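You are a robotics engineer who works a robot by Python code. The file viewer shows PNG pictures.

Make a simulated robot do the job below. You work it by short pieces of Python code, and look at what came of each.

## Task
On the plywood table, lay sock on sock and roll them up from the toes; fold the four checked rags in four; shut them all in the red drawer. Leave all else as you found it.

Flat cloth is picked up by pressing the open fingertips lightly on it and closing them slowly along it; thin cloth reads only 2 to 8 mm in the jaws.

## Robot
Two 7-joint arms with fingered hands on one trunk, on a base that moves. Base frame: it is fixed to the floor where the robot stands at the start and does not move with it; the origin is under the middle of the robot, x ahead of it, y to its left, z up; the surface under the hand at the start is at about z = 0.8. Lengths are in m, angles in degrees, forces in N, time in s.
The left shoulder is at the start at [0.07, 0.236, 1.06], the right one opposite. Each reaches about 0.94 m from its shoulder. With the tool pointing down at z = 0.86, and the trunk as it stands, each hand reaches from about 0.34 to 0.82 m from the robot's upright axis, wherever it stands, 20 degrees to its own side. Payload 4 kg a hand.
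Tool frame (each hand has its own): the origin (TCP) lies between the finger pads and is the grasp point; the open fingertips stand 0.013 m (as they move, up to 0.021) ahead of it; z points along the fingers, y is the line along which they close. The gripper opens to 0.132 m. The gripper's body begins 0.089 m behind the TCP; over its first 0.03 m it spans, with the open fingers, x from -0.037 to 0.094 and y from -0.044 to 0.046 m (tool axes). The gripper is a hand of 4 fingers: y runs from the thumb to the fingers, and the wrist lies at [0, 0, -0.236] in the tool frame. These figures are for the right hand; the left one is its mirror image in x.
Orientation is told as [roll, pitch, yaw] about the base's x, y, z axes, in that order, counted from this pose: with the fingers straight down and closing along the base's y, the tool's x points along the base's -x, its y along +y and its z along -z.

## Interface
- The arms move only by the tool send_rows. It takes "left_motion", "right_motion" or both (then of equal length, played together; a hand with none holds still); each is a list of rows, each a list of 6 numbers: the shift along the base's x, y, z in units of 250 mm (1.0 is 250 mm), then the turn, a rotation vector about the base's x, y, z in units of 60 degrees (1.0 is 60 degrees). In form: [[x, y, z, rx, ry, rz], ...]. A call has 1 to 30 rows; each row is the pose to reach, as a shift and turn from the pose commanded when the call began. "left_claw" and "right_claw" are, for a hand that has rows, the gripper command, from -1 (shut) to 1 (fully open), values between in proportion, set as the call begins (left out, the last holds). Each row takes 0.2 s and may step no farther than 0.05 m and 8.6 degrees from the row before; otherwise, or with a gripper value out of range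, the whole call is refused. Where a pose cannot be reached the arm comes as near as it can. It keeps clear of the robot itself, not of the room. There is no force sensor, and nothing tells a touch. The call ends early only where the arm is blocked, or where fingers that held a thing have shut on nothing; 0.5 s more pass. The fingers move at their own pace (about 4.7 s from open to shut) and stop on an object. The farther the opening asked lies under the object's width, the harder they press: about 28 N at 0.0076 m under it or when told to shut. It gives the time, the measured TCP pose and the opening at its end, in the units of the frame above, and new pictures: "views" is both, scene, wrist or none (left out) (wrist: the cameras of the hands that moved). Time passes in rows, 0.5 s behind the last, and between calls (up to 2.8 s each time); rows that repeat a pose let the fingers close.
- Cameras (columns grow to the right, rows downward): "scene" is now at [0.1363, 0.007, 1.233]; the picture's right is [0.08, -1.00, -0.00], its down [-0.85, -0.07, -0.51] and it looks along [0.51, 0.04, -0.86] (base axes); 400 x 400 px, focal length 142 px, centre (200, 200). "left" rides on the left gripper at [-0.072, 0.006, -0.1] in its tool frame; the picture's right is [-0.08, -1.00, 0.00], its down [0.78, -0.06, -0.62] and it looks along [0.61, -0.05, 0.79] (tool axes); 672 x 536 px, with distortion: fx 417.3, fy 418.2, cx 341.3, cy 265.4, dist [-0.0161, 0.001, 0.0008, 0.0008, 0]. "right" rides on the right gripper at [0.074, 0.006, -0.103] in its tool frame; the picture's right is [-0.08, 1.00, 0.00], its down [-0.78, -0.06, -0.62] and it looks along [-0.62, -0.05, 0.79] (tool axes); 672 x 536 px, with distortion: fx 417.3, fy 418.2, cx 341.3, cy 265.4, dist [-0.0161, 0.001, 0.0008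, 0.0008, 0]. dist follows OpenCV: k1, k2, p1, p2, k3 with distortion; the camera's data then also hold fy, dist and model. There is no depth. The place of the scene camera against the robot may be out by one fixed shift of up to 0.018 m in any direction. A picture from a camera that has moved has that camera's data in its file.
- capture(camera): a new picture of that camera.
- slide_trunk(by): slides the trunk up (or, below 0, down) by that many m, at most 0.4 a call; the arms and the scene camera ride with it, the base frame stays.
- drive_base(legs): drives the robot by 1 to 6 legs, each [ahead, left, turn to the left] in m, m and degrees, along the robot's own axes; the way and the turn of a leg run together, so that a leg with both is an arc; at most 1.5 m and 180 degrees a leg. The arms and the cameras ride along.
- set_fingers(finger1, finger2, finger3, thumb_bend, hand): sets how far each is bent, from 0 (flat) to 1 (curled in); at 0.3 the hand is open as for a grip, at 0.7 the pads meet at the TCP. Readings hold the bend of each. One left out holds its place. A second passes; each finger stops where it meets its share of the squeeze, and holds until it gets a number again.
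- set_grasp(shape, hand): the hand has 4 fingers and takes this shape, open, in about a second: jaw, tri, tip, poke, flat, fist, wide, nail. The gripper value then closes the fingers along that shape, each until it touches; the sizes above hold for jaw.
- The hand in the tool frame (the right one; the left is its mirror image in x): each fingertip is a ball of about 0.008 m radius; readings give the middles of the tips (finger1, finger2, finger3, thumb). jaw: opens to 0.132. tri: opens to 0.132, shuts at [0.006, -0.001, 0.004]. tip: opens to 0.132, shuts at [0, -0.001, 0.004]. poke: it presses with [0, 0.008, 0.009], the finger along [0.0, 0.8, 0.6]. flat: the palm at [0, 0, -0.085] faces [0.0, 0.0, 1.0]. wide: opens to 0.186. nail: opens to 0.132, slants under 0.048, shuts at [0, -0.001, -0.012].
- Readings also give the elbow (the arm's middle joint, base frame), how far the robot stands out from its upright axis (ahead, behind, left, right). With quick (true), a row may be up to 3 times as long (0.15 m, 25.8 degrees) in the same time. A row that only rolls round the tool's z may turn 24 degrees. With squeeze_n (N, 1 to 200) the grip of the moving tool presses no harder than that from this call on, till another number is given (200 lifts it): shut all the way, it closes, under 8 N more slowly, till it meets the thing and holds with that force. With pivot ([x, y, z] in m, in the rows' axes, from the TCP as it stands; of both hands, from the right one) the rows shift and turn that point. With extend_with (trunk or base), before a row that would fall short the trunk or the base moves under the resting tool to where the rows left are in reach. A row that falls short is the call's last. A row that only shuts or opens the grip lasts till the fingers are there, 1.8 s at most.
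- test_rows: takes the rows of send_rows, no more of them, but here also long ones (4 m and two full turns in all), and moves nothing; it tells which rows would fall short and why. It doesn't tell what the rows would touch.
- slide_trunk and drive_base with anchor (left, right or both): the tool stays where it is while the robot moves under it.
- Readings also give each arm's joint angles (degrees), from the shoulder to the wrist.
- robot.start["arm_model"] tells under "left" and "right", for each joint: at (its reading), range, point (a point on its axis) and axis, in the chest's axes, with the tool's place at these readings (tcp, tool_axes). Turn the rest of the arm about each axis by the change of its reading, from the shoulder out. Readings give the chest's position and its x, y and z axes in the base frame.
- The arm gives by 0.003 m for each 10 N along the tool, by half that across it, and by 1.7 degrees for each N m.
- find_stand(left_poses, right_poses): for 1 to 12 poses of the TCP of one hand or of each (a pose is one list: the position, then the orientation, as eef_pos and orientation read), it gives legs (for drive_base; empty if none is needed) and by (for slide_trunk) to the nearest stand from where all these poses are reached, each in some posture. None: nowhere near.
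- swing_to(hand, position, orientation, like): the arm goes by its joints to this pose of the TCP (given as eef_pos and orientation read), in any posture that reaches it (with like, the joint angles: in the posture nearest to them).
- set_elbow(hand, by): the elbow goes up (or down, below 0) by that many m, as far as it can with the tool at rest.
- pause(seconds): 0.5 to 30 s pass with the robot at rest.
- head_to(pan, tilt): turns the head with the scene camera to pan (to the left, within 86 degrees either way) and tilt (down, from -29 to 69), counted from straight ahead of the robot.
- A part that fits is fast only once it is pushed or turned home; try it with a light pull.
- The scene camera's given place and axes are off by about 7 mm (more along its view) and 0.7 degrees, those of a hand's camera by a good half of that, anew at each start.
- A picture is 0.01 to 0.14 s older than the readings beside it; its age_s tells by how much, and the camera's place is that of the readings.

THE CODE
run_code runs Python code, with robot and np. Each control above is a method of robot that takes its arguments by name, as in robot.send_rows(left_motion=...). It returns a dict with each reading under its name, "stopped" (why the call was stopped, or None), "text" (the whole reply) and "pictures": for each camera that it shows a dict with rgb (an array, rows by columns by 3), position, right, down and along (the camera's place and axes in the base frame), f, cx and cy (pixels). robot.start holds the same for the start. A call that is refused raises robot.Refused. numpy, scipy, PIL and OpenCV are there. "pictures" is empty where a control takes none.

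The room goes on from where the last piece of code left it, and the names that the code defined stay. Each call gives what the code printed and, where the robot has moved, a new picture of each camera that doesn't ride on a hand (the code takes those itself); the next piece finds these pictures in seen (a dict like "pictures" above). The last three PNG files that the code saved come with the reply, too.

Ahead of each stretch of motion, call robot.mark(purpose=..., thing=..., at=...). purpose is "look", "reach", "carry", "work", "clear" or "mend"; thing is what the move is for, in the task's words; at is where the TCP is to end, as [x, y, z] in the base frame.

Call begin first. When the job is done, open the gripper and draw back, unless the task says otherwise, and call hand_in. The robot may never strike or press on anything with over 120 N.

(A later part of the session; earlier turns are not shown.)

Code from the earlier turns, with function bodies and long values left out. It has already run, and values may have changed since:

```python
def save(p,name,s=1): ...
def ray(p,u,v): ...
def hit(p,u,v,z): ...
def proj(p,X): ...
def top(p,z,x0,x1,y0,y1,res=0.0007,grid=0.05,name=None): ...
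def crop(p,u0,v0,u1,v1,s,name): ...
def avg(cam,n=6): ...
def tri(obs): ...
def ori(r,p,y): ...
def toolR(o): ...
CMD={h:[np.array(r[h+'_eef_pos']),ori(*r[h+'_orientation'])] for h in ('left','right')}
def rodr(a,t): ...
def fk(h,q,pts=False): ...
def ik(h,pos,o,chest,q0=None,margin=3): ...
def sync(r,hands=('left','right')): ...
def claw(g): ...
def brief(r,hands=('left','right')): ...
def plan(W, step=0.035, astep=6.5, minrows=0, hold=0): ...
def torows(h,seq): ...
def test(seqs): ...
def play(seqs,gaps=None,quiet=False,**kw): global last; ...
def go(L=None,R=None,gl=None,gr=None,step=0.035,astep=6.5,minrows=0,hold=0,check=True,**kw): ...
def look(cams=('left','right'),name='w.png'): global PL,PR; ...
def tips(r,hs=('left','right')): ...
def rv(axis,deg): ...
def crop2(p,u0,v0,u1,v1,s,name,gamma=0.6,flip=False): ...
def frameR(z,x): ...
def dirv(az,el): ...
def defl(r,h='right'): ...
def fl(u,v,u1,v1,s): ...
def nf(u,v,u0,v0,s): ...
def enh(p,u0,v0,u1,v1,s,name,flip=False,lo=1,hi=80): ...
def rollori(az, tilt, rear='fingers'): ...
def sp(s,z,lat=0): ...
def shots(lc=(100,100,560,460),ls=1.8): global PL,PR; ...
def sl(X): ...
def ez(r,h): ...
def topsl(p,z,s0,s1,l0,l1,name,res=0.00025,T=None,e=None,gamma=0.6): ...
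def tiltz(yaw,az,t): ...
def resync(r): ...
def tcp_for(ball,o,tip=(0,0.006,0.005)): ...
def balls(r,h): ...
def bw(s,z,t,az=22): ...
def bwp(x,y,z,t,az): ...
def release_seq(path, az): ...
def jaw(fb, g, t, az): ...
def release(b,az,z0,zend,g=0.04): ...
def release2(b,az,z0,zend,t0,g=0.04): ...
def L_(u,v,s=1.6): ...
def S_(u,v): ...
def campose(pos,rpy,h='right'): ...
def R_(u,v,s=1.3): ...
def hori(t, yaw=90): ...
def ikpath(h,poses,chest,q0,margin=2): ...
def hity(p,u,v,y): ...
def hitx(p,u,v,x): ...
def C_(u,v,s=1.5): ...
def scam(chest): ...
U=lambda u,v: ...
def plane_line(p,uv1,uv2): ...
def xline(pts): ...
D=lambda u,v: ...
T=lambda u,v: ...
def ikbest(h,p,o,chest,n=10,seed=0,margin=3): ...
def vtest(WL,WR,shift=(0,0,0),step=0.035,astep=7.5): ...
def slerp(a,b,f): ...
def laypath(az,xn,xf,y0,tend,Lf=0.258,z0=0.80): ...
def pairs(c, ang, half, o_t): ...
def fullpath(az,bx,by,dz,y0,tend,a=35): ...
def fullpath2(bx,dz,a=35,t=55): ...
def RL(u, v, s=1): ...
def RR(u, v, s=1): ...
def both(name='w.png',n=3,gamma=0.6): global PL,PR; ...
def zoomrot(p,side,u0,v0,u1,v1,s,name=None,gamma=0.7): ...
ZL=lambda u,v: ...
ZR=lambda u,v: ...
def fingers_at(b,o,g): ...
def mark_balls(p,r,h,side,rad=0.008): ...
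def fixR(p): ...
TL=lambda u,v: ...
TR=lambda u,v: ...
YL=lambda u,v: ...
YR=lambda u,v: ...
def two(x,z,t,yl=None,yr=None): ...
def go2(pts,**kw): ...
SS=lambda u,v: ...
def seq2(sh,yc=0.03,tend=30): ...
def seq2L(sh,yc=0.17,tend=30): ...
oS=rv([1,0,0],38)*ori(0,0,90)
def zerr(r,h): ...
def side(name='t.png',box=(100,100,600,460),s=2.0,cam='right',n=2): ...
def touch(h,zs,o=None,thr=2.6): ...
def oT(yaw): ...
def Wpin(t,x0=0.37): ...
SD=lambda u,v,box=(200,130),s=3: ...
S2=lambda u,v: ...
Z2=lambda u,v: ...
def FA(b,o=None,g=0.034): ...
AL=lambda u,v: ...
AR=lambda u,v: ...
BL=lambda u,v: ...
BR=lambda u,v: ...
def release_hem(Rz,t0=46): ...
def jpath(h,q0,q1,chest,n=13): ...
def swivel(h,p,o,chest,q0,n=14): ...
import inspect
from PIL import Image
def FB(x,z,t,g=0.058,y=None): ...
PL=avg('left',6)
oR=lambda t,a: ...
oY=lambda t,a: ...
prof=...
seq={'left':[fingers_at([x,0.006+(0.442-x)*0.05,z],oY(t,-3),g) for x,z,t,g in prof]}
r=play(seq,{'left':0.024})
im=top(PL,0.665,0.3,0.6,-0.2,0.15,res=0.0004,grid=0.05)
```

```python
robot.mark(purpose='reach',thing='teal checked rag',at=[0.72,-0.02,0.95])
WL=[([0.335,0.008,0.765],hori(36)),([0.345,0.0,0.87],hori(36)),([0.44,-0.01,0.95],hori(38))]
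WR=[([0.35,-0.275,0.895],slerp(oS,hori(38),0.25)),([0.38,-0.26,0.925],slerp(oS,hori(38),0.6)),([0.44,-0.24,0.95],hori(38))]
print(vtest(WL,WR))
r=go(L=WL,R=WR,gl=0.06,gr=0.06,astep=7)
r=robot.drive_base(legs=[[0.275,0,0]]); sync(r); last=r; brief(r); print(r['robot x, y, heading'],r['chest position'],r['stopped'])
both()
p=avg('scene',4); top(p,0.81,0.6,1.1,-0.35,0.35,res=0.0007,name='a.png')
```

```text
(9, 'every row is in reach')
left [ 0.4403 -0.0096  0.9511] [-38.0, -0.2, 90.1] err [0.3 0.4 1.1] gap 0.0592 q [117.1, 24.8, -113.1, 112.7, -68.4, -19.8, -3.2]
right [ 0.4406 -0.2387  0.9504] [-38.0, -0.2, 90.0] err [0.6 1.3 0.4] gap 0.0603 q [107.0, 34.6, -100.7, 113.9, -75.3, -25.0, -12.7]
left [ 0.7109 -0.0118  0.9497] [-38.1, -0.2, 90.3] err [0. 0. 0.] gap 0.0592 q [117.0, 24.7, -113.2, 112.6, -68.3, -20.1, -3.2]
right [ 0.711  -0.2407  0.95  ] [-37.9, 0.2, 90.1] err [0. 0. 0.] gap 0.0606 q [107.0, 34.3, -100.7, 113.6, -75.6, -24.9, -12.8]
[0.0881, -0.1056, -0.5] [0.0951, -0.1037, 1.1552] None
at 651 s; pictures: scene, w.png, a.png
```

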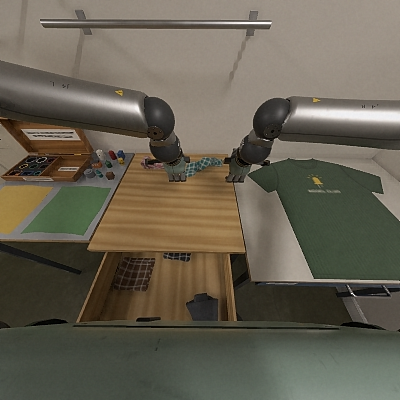

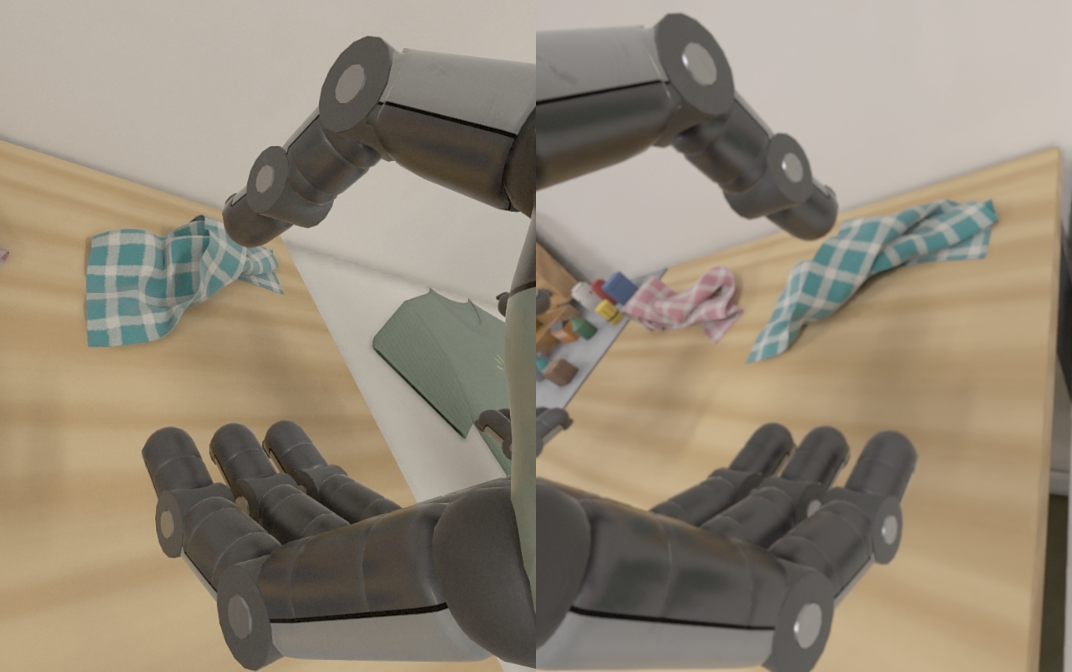

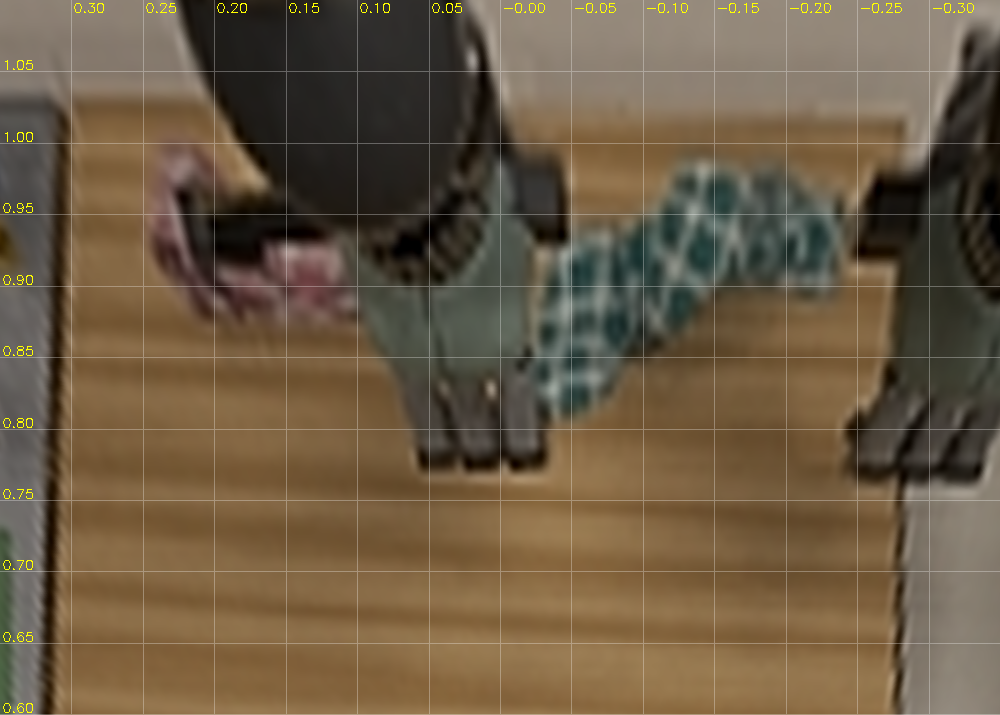

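```python
PL=avg('left',8);PR=avg('right',8)
zoomrot(PL,'L',60,190,310,370,4.5,'a.png')
zoomrot(PR,'R',195,170,480,380,4,'b.png')
a=top(PL,0.80,0.78,1.03,-0.28,0.02,res=0.0005,grid=0.05); b=top(fixR(PR),0.805,0.78,1.03,-0.28,0.02,res=0.0005,grid=0.05)
Image.fromarray(np.hstack([a,b])).save('c.png')
```

```text
at 651 s; pictures: a.png, b.png, c.png
```

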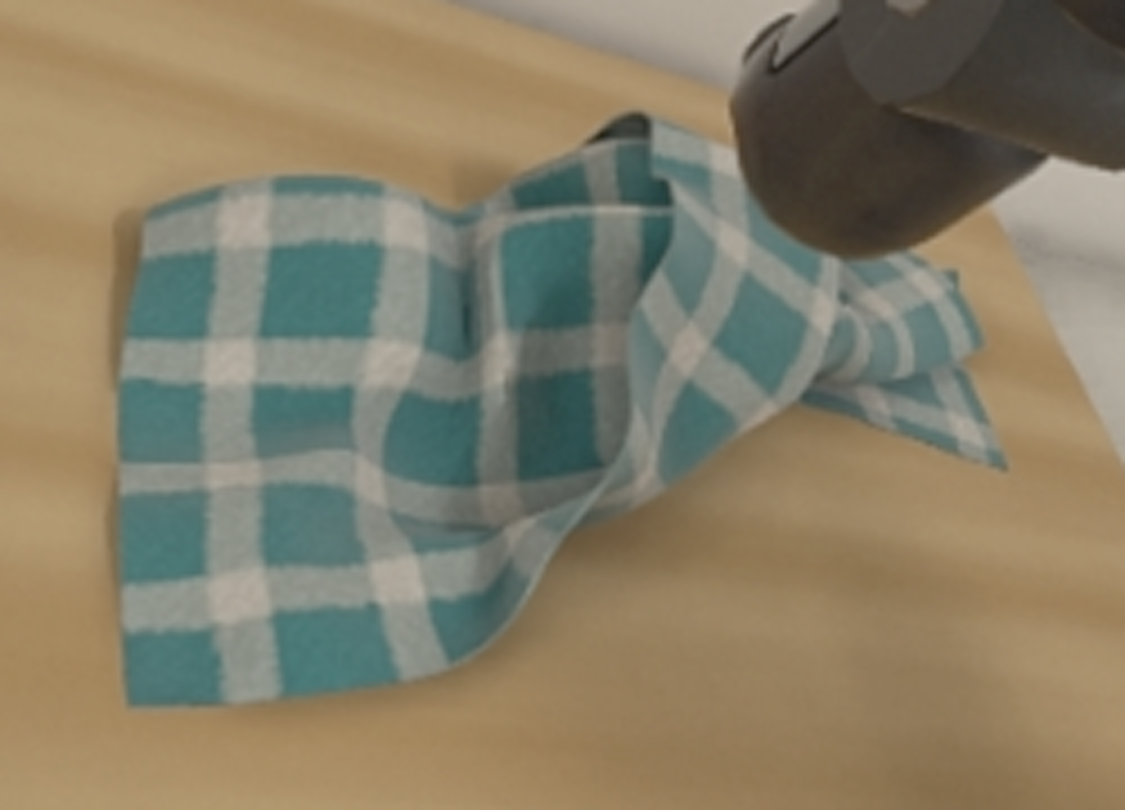

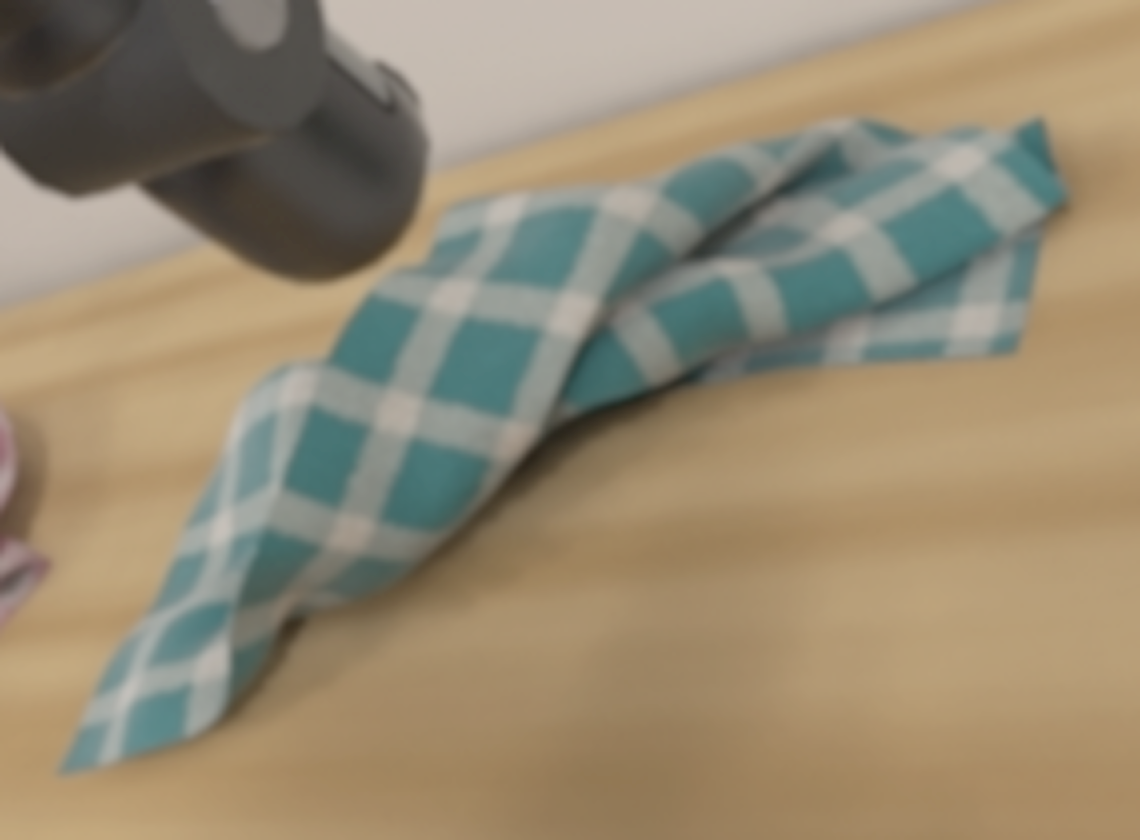

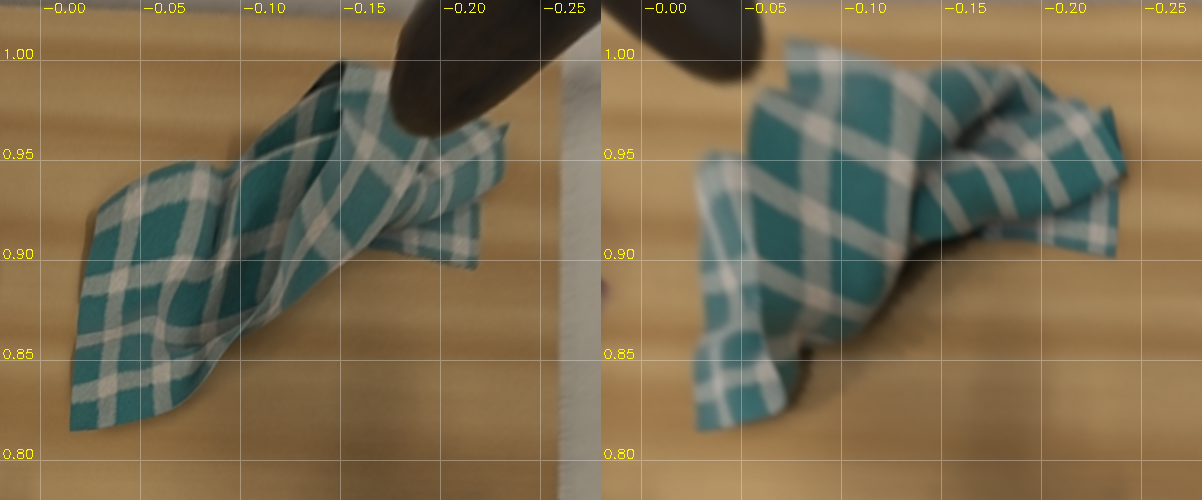

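```python
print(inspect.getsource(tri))
def zl(u,v): return RL(60+u/4.5,190+v/4.5)
def zr(u,v): return RR(195+u/4,170+v/4)
pr=fixR(PR)
for name,a,b in [('B',(651,120),(443,212)),('notch',(668,178),(425,266)),('cross1',(712,158),(508,212)),('cross2',(732,243),(456,297)),('cross3',(686,352),(398,412)),('cross4',(815,312),(575,315)),('A',(128,706),(60,773)),('C',(1007,468),(1018,352)),('D',(957,270),(1041,119))]:
    print(name,tri(PL,zl(*a),pr,zr(*b)))
```

```text
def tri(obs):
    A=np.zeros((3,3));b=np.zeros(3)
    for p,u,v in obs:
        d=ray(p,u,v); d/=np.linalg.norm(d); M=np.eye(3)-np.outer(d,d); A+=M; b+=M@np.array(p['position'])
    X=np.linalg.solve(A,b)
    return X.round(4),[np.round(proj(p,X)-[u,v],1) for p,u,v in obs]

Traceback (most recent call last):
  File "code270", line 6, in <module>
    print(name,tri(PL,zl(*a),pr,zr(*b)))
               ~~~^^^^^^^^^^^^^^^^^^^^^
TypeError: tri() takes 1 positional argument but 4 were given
at 651 s; pictures: none, as the robot has not moved
```

```python
for name,a,b in [('B',(651,120),(443,212)),('notch',(668,178),(425,266)),('cross1',(712,158),(508,212)),('cross2',(732,243),(456,297)),('cross3',(686,352),(398,412)),('cross4',(815,312),(575,315)),('A',(128,706),(60,773)),('C',(1007,468),(1018,352)),('D',(957,270),(1041,119))]:
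    print(name,tri([(PL,*zl(*a)),(pr,*zr(*b))]))
```

```text
B (array([ 0.9387, -0.1169,  0.8416]), [array([4. , 1.1]), array([ 3.9, -0.9])])
notch (array([ 0.9223, -0.1165,  0.84  ]), [array([3.5, 0.9]), array([ 3.4, -0.8])])
cross1 (array([ 0.9374, -0.1327,  0.8377]), [array([3.9, 1.1]), array([ 4. , -0.9])])
cross2 (array([ 0.9096, -0.1281,  0.8382]), [array([3.8, 1. ]), array([ 3.9, -0.8])])
cross3 (array([ 0.8862, -0.1154,  0.8287]), [array([4.1, 0.9]), array([ 4. , -0.7])])
cross4 (array([ 0.9074, -0.153 ,  0.8277]), [array([3.6, 0.9]), array([ 4. , -0.7])])
A (array([ 0.8202, -0.0171,  0.7947]), [array([2.4, 0.3]), array([ 1.6, -0.1])])
C (array([ 0.912 , -0.2334,  0.7907]), [array([3.3, 0.7]), array([ 4.7, -0.5])])
D (array([ 0.9709, -0.2356,  0.8027]), [array([3.4, 1. ]), array([ 4.9, -0.6])])
at 651 s; pictures: none, as the robot has not moved
```

```python
az=-58; oB=oY(50,az); d=dirv(az,0)
PB=np.array([0.9195,-0.131,0.838])
pre=fingers_at(PB-0.05*d+[0,0,-0.004],oB,0.04)
fin=fingers_at(PB+[0,0,-0.012],oB,0.04)
print(pre[0],fin[0])
W=[([0.82,-0.03,0.915],oY(45,-32)),pre,fin]
print(vtest(W,None))
print(ikbest('left',fin[0],oB,np.array(last['chest position'])))
```

```text
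[ 0.90051184 -0.1006126   0.85866318] [ 0.92700781 -0.143015    0.85066318]
(10, 'every row is in reach')
[([84, 1, -112, 25, -22, 34, -96], [0.51, 0.11, 1.11]), ([65, -14, 30, 24, -23, -59, 136], [0.48, 0.06, 1.04])]
at 651 s; pictures: scene
```

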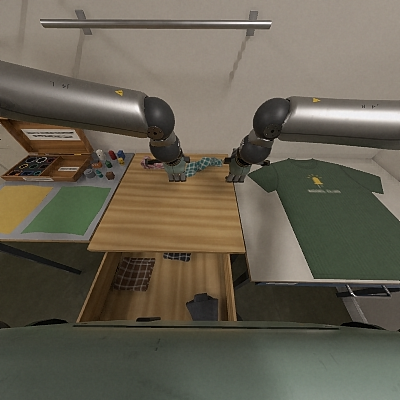

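```python
robot.mark(purpose='reach',thing='teal checked rag',at=list(np.round(fin[0],3)))
r=go(L=[([0.82,-0.03,0.915],oY(45,-32)),pre],gl=0.04,step=[0.035,0.022],astep=6.5)
print(balls(r,'left'),r['chest position'])
PL0=PL; both()
```

```text
left [ 0.8993 -0.0999  0.8594] [-49.9, 0.0, 31.9] err [-1.2  0.7  0.7] gap 0.0408 q [92.3, 16.5, -120.4, 53.3, -12.6, 25.1, -85.8]
[[ 0.9115 -0.0759  0.8353]
 [ 0.8915 -0.0876  0.8344]
 [ 0.8716 -0.0992  0.8351]
 [ 0.9108 -0.1187  0.8803]] [0.0948, -0.1034, 1.1554]
at 654 s; pictures: scene, w.png
```

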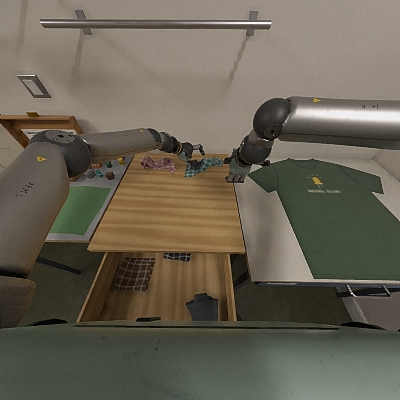

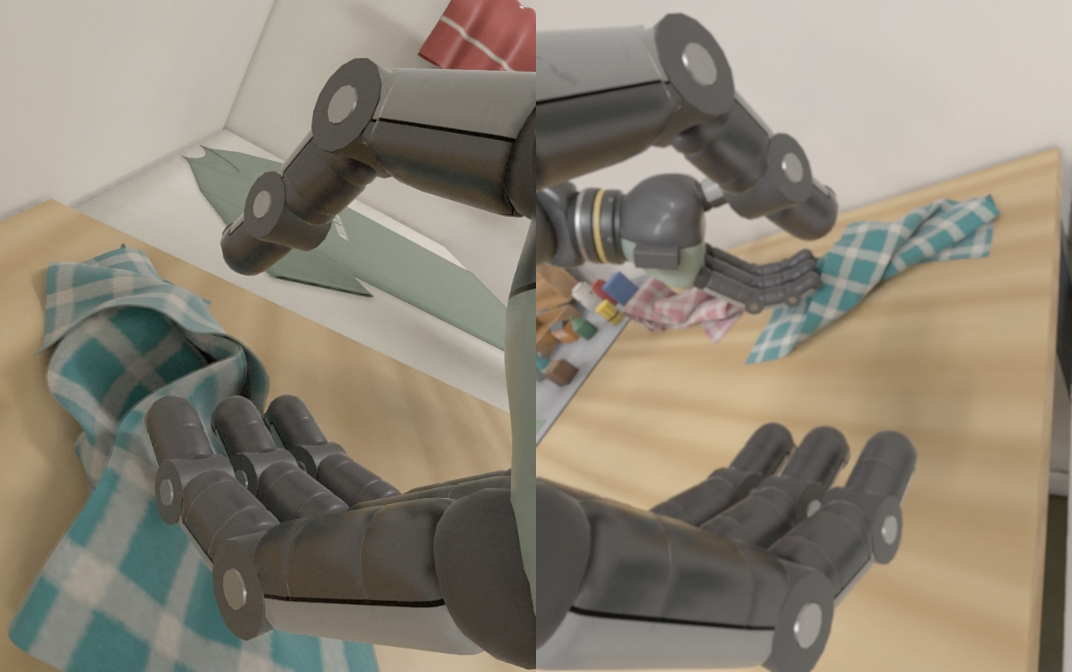

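```python
PL=avg('left',8)
zoomrot(PL,'L',20,225,300,505,3.8,'a.png')
for nm,P in [('B',(0.9387,-0.1169,0.8416)),('notch',(0.9223,-0.1165,0.84)),('c1',(0.9374,-0.1327,0.8377)),('c2',(0.9096,-0.1281,0.8382)),('c3',(0.8862,-0.1154,0.8287))]:
    u,v=proj(PL,np.array(P)); print(nm,u,v,'rot',(v,671-u),'zoom',((v-20)*3.8,(671-u-225)*3.8))
print(RL(10,20))
```

```text
B 373.21823267084875 127.02126786031647 rot (np.float64(127.02126786031647), np.float64(297.78176732915125)) zoom (np.float64(406.68081786920254), np.float64(276.5707158507747))
notch 348.84158319283154 171.18603711725632 rot (np.float64(171.18603711725632), np.float64(322.15841680716846)) zoom (np.float64(574.506941045574), np.float64(369.20198386724013))
c1 382.03434775288594 141.47302947004584 rot (np.float64(141.47302947004584), np.float64(288.96565224711406)) zoom (np.float64(461.5975119861742), np.float64(243.06947853903344))
c2 346.42388803314066 208.9687225965808 rot (np.float64(208.9687225965808), np.float64(324.57611196685934)) zoom (np.float64(718.081145867007), np.float64(378.3892254740655))
c3 283.6662510563134 252.13172316985853 rot (np.float64(252.13172316985853), np.float64(387.3337489436866)) zoom (np.float64(882.1005480454623), np.float64(616.868245986009))
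(651.0, 10.0)
at 654 s; pictures: a.png
```

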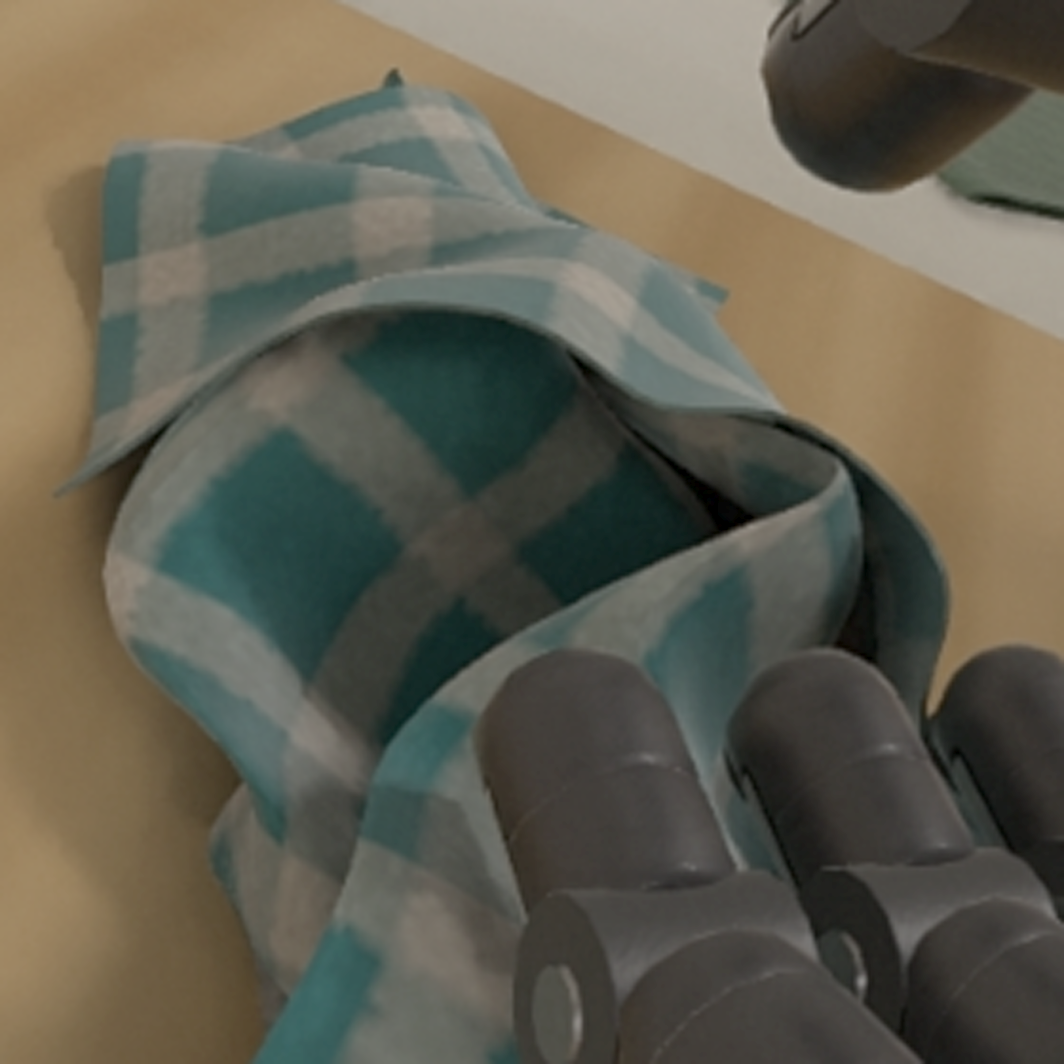

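```python
def zl2(u,v): return RL(20+u/3.8,225+v/3.8)
def epi(p1,uv1,p2,ts,f):
    d=ray(p1,*uv1); d=d/np.linalg.norm(d)
    for t in ts:
        X=np.array(p1['position'])+t*d; u,v=proj(p2,X); print('  ',np.round(X,3),np.round(f(u,v)))
invl=lambda u,v:((v-60)*4.5,(671-u-190)*4.5)
invr=lambda u,v:((535-v-195)*4,(u-170)*4)
print(RR(10,20))
for nm,uv in [('B',(55,495)),('rimL',(108,570)),('crossIn',(460,550)),('crest',(400,305)),('c_165_280',(165,280)),('c590',(590,285)),('c395',(395,220))]:
    print(nm); epi(PL,zl2(*uv),PL0,np.arange(0.10,0.18,0.01),invl)
zoomrot(PL0,'L',140,195,240,285,10,'b.png')
```

```text
(20.0, 525.0)
B
   [ 0.944 -0.064  0.852] [418. -37.]
   [ 0.947 -0.071  0.846] [439.  -4.]
   [ 0.949 -0.078  0.839] [458.  27.]
   [ 0.952 -0.085  0.832] [477.  57.]
   [ 0.954 -0.092  0.826] [494.  85.]
   [ 0.956 -0.099  0.819] [511. 111.]
   [ 0.959 -0.106  0.812] [527. 137.]
   [ 0.961 -0.113  0.806] [542. 161.]
rimL
   [ 0.94  -0.063  0.85 ] [411. -13.]
   [ 0.942 -0.07   0.843] [431.  22.]
   [ 0.944 -0.077  0.836] [450.  55.]
   [ 0.946 -0.084  0.829] [468.  86.]
   [ 0.948 -0.091  0.822] [485. 115.]
   [ 0.95  -0.098  0.815] [502. 144.]
   [ 0.952 -0.105  0.808] [517. 170.]
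   [ 0.954 -0.111  0.801] [532. 196.]
crossIn
   [ 0.923 -0.07   0.855] [478.  35.]
   [ 0.923 -0.078  0.848] [503.  74.]
   [ 0.924 -0.086  0.842] [528. 111.]
   [ 0.924 -0.093  0.835] [551. 146.]
   [ 0.925 -0.101  0.829] [573. 180.]
   [ 0.925 -0.108  0.822] [594. 212.]
   [ 0.925 -0.116  0.816] [614. 242.]
   [ 0.926 -0.124  0.81 ] [633. 272.]
crest
   [ 0.932 -0.077  0.865] [524. -33.]
   [ 0.934 -0.085  0.859] [553.   1.]
   [ 0.935 -0.094  0.854] [580.  33.]
   [ 0.936 -0.102  0.848] [606.  63.]
   [ 0.937 -0.11   0.843] [630.  92.]
   [ 0.939 -0.118  0.838] [654. 120.]
   [ 0.94  -0.127  0.832] [676. 146.]
   [ 0.941 -0.135  0.827] [697. 172.]
c_165_280
   [ 0.944 -0.073  0.863] [484. -70.]
   [ 0.947 -0.081  0.857] [509. -40.]
   [ 0.949 -0.088  0.851] [533. -10.]
   [ 0.952 -0.096  0.846] [556.  17.]
   [ 0.954 -0.104  0.84 ] [577.  43.]
   [ 0.957 -0.112  0.835] [598.  68.]
   [ 0.959 -0.12   0.829] [618.  92.]
   [ 0.961 -0.128  0.823] [636. 114.]
c590
   [ 0.923 -0.081  0.869] [566. -15.]
   [ 0.923 -0.089  0.864] [598.  21.]
   [ 0.923 -0.098  0.859] [629.  55.]
   [ 0.924 -0.107  0.854] [658.  87.]
   [ 0.924 -0.115  0.849] [686. 118.]
   [ 0.924 -0.124  0.844] [712. 147.]
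   [ 0.925 -0.133  0.839] [738. 176.]
   [ 0.925 -0.141  0.834] [762. 203.]
c395
   [ 0.934 -0.079  0.869] [542. -56.]
   [ 0.936 -0.088  0.864] [571. -24.]
   [ 0.937 -0.096  0.859] [600.   7.]
   [ 0.939 -0.105  0.854] [627.  36.]
   [ 0.941 -0.113  0.849] [652.  64.]
   [ 0.942 -0.122  0.844] [677.  90.]
   [ 0.944 -0.13   0.839] [700. 115.]
   [ 0.945 -0.139  0.834] [722. 139.]
at 654 s; pictures: b.png
```

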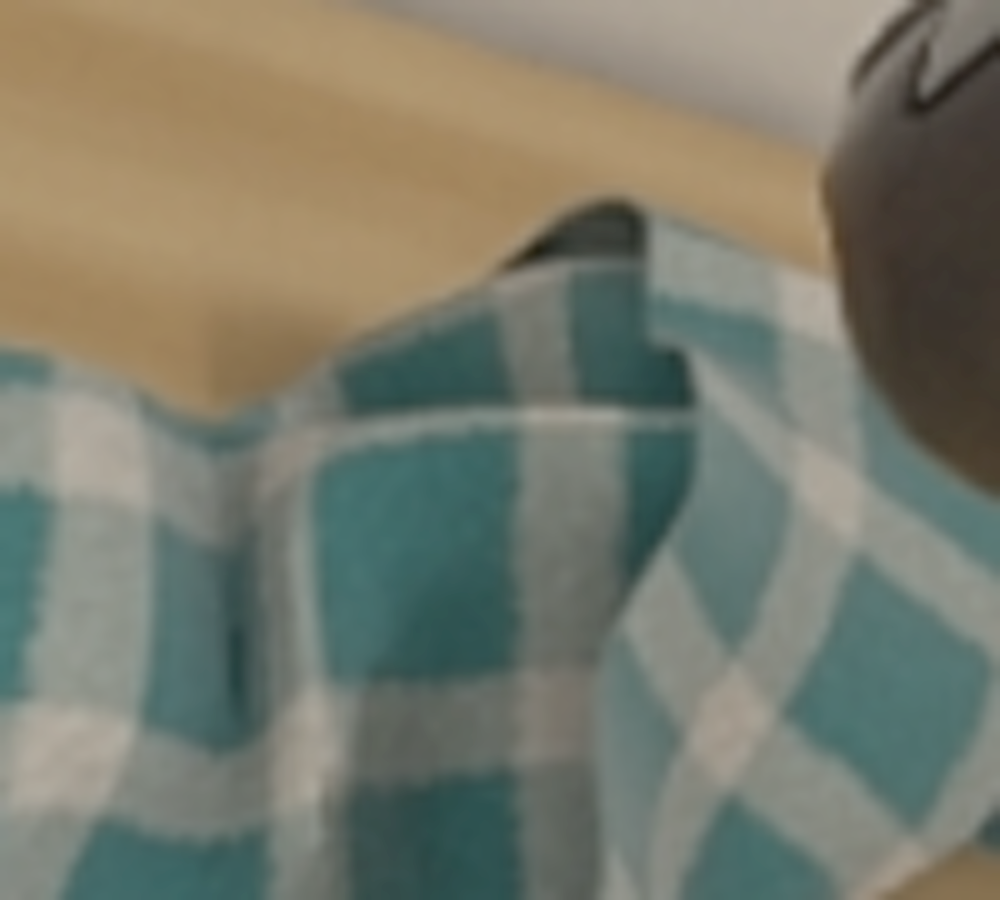

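```python
print('rim stripe',tri([(PL,*zl2(262,362)),(PL0,*zl(598,148))]))
print('edge stripe2',tri([(PL,*zl2(375,308)),(PL0,*zl(653,160))]))
print('edge stripe3',tri([(PL,*zl2(570,347)),(PL0,*zl(668,178))]))
for nm,uv in [('pleat1',(420,712)),('pleat2',(600,592)),('pleat3',(745,528)),('pleat4',(840,480)),('e4',(680,412)),('e5',(790,420))]:
    print(nm); epi(PL,zl2(*uv),PL0,np.arange(0.11,0.17,0.01),invl)
```

```text
rim stripe (array([ 0.9479, -0.1169,  0.824 ]), [array([-6.8, -1.4]), array([1.6, 2.1])])
edge stripe2 (array([ 0.9414, -0.1254,  0.8289]), [array([-6.3, -1.1]), array([1.7, 1.9])])
edge stripe3 (array([ 0.923 , -0.1188,  0.8379]), [array([-6.3, -1.2]), array([1.7, 1.9])])
pleat1
   [ 0.921 -0.071  0.84 ] [452. 105.]
   [ 0.922 -0.078  0.833] [473. 144.]
   [ 0.922 -0.085  0.826] [493. 181.]
   [ 0.922 -0.092  0.819] [512. 217.]
   [ 0.922 -0.099  0.812] [530. 251.]
   [ 0.922 -0.106  0.805] [548. 283.]
   [ 0.923 -0.113  0.798] [564. 314.]
pleat2
   [ 0.914 -0.079  0.849] [519. 105.]
   [ 0.913 -0.086  0.843] [545. 145.]
   [ 0.913 -0.094  0.836] [570. 183.]
   [ 0.912 -0.102  0.83 ] [593. 219.]
   [ 0.912 -0.109  0.823] [615. 254.]
   [ 0.911 -0.117  0.817] [637. 287.]
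   [ 0.911 -0.125  0.811] [657. 318.]
pleat3
   [ 0.907 -0.083  0.855] [565. 109.]
   [ 0.906 -0.091  0.85 ] [595. 149.]
   [ 0.904 -0.099  0.844] [623. 188.]
   [ 0.903 -0.107  0.838] [649. 225.]
   [ 0.902 -0.115  0.832] [675. 261.]
   [ 0.901 -0.123  0.827] [699. 295.]
   [ 0.9   -0.131  0.821] [723. 327.]
pleat4
   [ 0.902 -0.085  0.86 ] [597. 107.]
   [ 0.901 -0.094  0.855] [629. 148.]
   [ 0.899 -0.102  0.85 ] [659. 187.]
   [ 0.897 -0.11   0.844] [688. 225.]
   [ 0.896 -0.119  0.839] [716. 261.]
   [ 0.894 -0.127  0.834] [743. 295.]
   [ 0.893 -0.135  0.828] [769. 329.]
e4
   [ 0.914 -0.086  0.86 ] [585.  69.]
   [ 0.913 -0.095  0.854] [615. 106.]
   [ 0.913 -0.103  0.849] [643. 142.]
   [ 0.912 -0.112  0.843] [671. 176.]
   [ 0.912 -0.12   0.838] [697. 209.]
   [ 0.911 -0.128  0.833] [722. 240.]
   [ 0.911 -0.137  0.827] [746. 270.]
e5
   [ 0.907 -0.087  0.862] [604.  84.]
   [ 0.906 -0.096  0.857] [636. 124.]
   [ 0.905 -0.104  0.852] [667. 161.]
   [ 0.903 -0.113  0.847] [696. 197.]
   [ 0.902 -0.121  0.841] [724. 231.]
   [ 0.901 -0.13   0.836] [751. 264.]
   [ 0.9   -0.138  0.831] [776. 295.]
at 654 s; pictures: none, as the robot has not moved
```

```python
oA=hori(28)
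tgt=fingers_at([0.853,-0.041,0.814],oA,0.06)
robot.mark(purpose='reach',thing='teal checked rag',at=list(np.round(tgt[0],3)))
r=go(L=[fingers_at([0.868,-0.06,0.845],oY(38,-26),0.05),tgt],gl=0.06,step=[0.02,0.012],astep=7)
print(balls(r,'left'))
z0=CMD['left'][0][2]
r=touch('left',[z0-0.004,z0-0.0065,z0-0.0085,z0-0.010,z0-0.0115],thr=1.7)
print(balls(r,'left')); both()
```

```text
left [ 0.8837 -0.0409  0.8363] [-28.1, -0.3, 90.0] err [-0.5  0.1  0. ] gap 0.0594 q [95.6, 3.9, -114.6, 49.6, -56.3, -2.0, -39.4]
[[ 0.852  -0.018   0.8141]
 [ 0.8534 -0.0406  0.814 ]
 [ 0.8528 -0.0637  0.8136]
 [ 0.9196 -0.041   0.8517]]
z 0.8322546573501585 meas 0.8319 err -0.4 [-28.1, -0.3, 90.0] 0.0594
z 0.8297546573501585 meas 0.8298 err 0.0 [-28.1, -0.3, 90.0] 0.0594
z 0.8277546573501585 meas 0.828 err 0.2 [-28.1, -0.3, 90.0] 0.0594
z 0.8262546573501585 meas 0.8269 err 0.6 [-28.1, -0.3, 90.0] 0.0594
z 0.8247546573501585 meas 0.8257 err 0.9 [-28.1, -0.3, 90.0] 0.0592
[[ 0.8525 -0.0188  0.804 ]
 [ 0.8528 -0.0407  0.8034]
 [ 0.8522 -0.0638  0.803 ]
 [ 0.919  -0.0411  0.8411]]
at 659 s; pictures: scene, w.png
```

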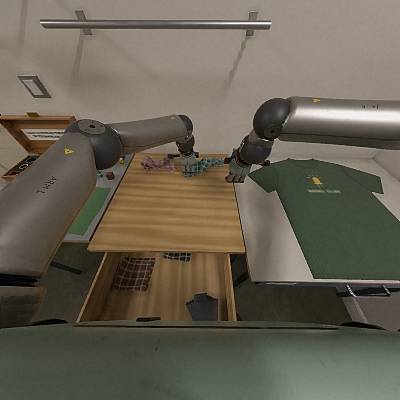

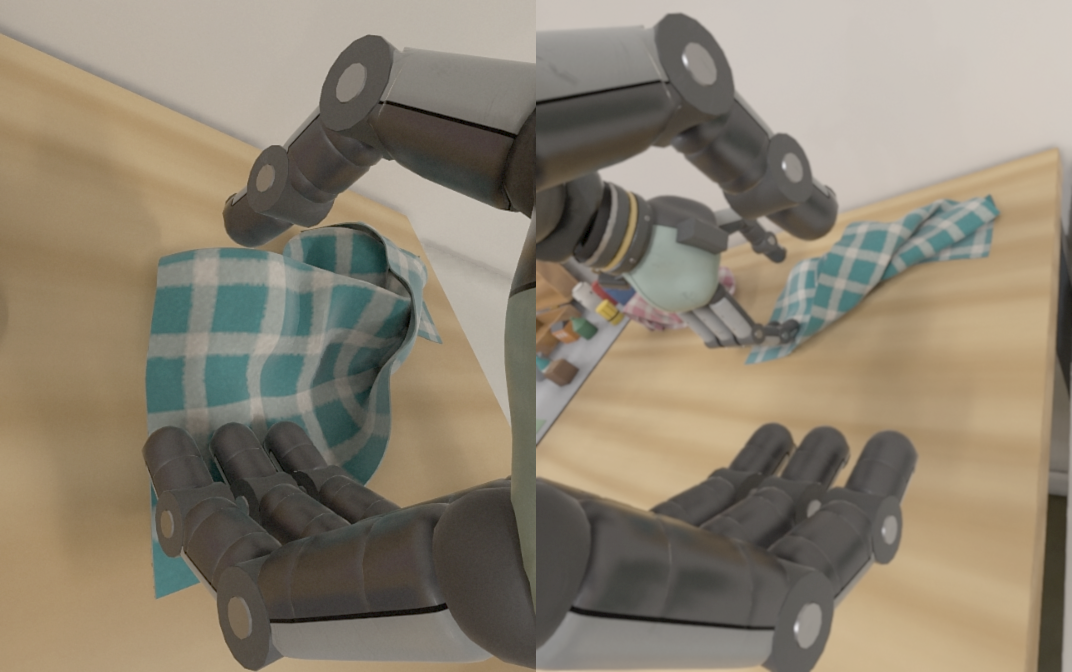

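```python
r=touch('left',[z0-0.0127],thr=5)
print(balls(r,'left'),r['left_bend'])
PL=avg('left',5); zoomrot(PL,'L',110,370,400,620,3.5,'a.png')
```

```text
z 0.8235546573501584 meas 0.8254 err 1.8 [-28.0, -0.3, 90.0] 0.0592
[[ 0.8524 -0.0191  0.8038]
 [ 0.8528 -0.041   0.8032]
 [ 0.8522 -0.0641  0.8027]
 [ 0.919  -0.0414  0.8407]] [0.52, 0.52, 0.52, 0.52]
at 660 s; pictures: scene, a.png
```

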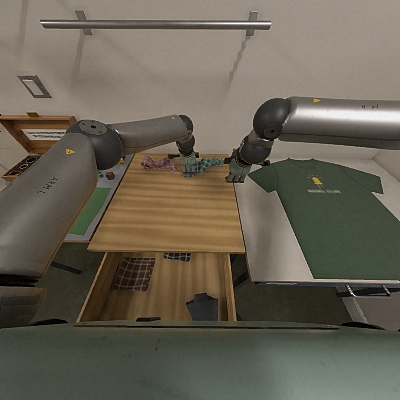

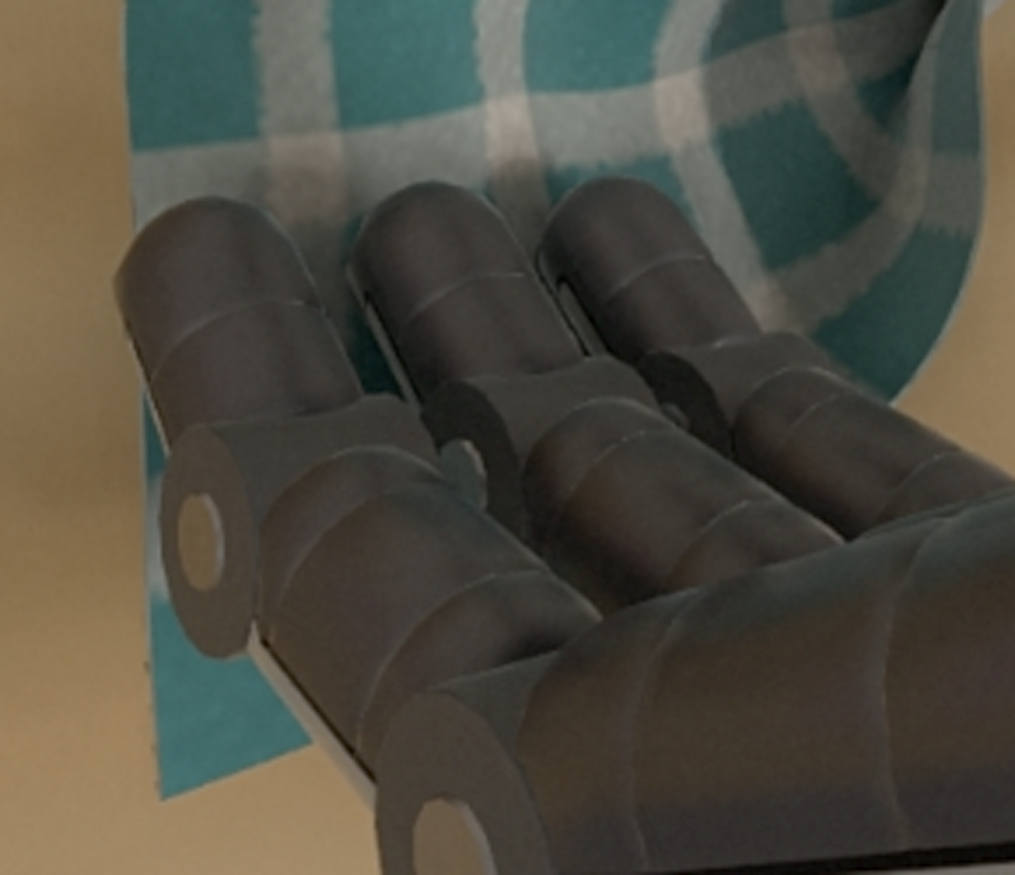

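```python
p=CMD['left'][0].copy()
robot.mark(purpose='carry',thing='teal checked rag',at=[0.462,p[1],0.825])
r=go(L=[([p[0]-0.11,p[1],p[2]+0.0012],None)],step=0.016)
print(balls(r,'left')); both()
```

```text
left [ 0.7733 -0.0404  0.8277] [-28.3, -0.3, 89.9] err [-0.9  0.6  2.9] gap 0.0602 q [99.0, 16.3, -112.3, 85.0, -61.1, -16.4, -21.5]
[[ 0.7421 -0.0171  0.8046]
 [ 0.7409 -0.0401  0.8054]
 [ 0.7404 -0.0628  0.8045]
 [ 0.8091 -0.0405  0.8432]]
at 662 s; pictures: scene, w.png
```

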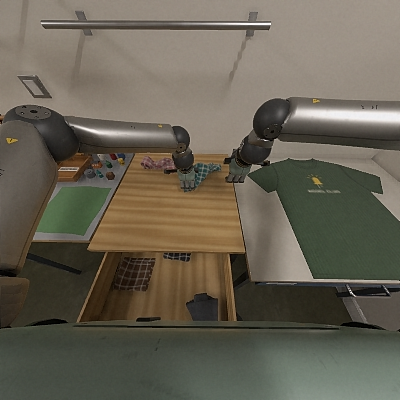

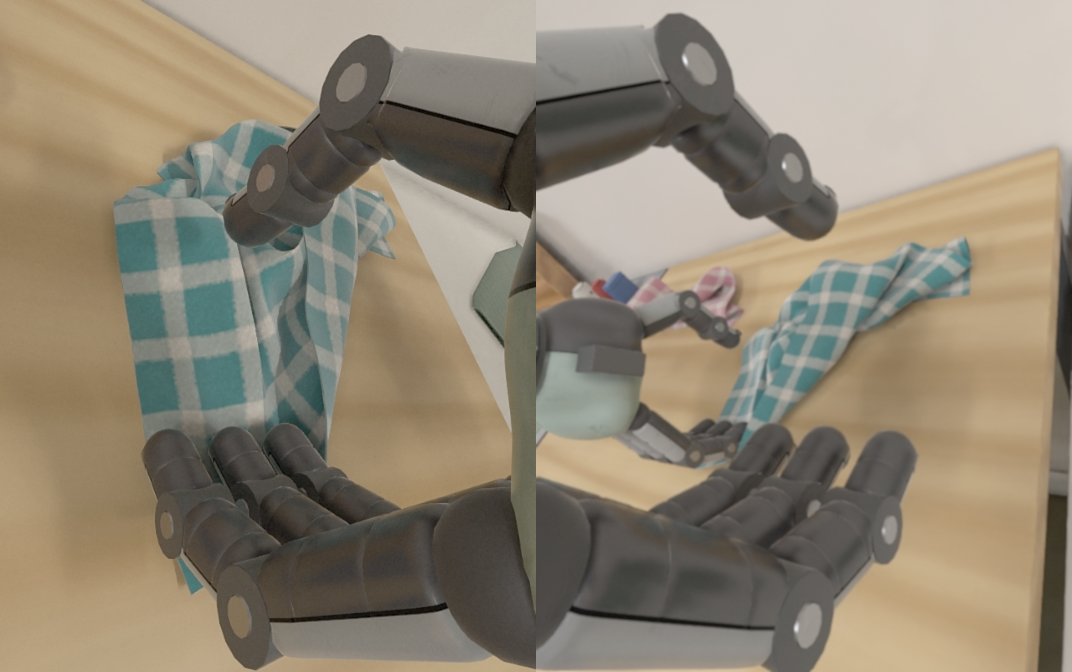

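```python
print(hit(PL,*RL(192,595),0.798))
p=CMD['left'][0].copy()
r=play({'left':[(p+[-0.006,0,0.0008],CMD['left'][1])]})
r=robot.drive_base(legs=[[-0.295,0,0]]); last=r; print(r['robot x, y, heading'],r['chest position'],r['stopped'])
old={h:CMD[h][0].copy() for h in CMD}
sync(r); brief(r); print(balls(r,'left')); both()
```

```text
[ 0.70946648 -0.02370219  0.798     ]
left [ 0.7677 -0.0408  0.8274] [-28.1, 0.0, 89.9] err [-0.5  0.2  1.8] gap 0.0597 q [99.0, 16.8, -112.0, 86.4, -61.3, -16.8, -20.7]
[-0.2032, -0.1038, -0.8] [-0.196, -0.1005, 1.1563] None
left [ 0.4771 -0.0426  0.8271] [-27.7, 0.0, 89.5] err [0. 0. 0.] gap 0.0595 q [99.0, 16.8, -112.0, 86.2, -61.5, -16.4, -20.7]
right [ 0.4201 -0.2428  0.9486] [-37.8, 0.2, 89.6] err [0. 0. 0.] gap 0.0606 q [106.8, 34.2, -100.8, 113.4, -75.4, -25.1, -13.1]
[[ 0.446  -0.0198  0.8041]
 [ 0.4459 -0.0415  0.805 ]
 [ 0.4453 -0.0649  0.8053]
 [ 0.5131 -0.0429  0.8423]]
at 666 s; pictures: scene, w.png
```

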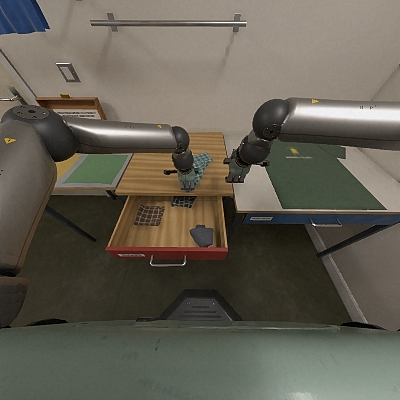

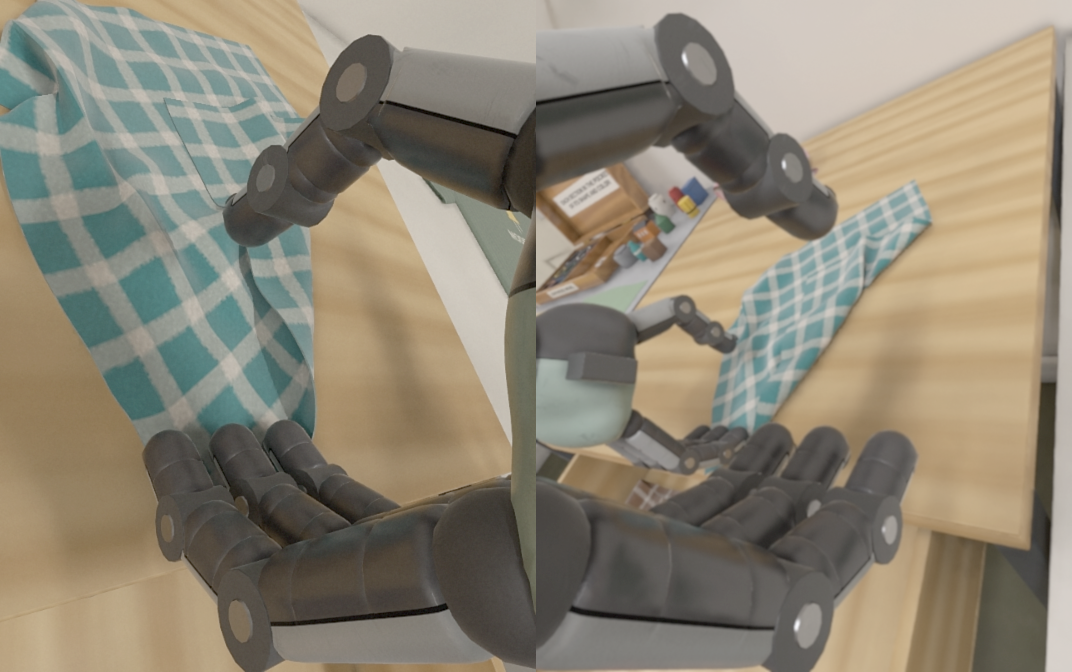

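```python
PL=avg('left',6);PR=avg('right',6); ps=avg('scene',6)
a=top(PL,0.80,0.38,0.82,-0.24,0.12,res=0.0007,grid=0.05); b=top(fixR(PR),0.806,0.38,0.82,-0.24,0.12,res=0.0007,grid=0.05)
Image.fromarray(np.hstack([a,b])).save('c.png')
zoomrot(PR,'R',150,165,420,490,3.3,'b.png')
zoomrot(PL,'L',0,0,360,450,2.4,'a.png')
```

```text
at 666 s; pictures: c.png, b.png, a.png
```

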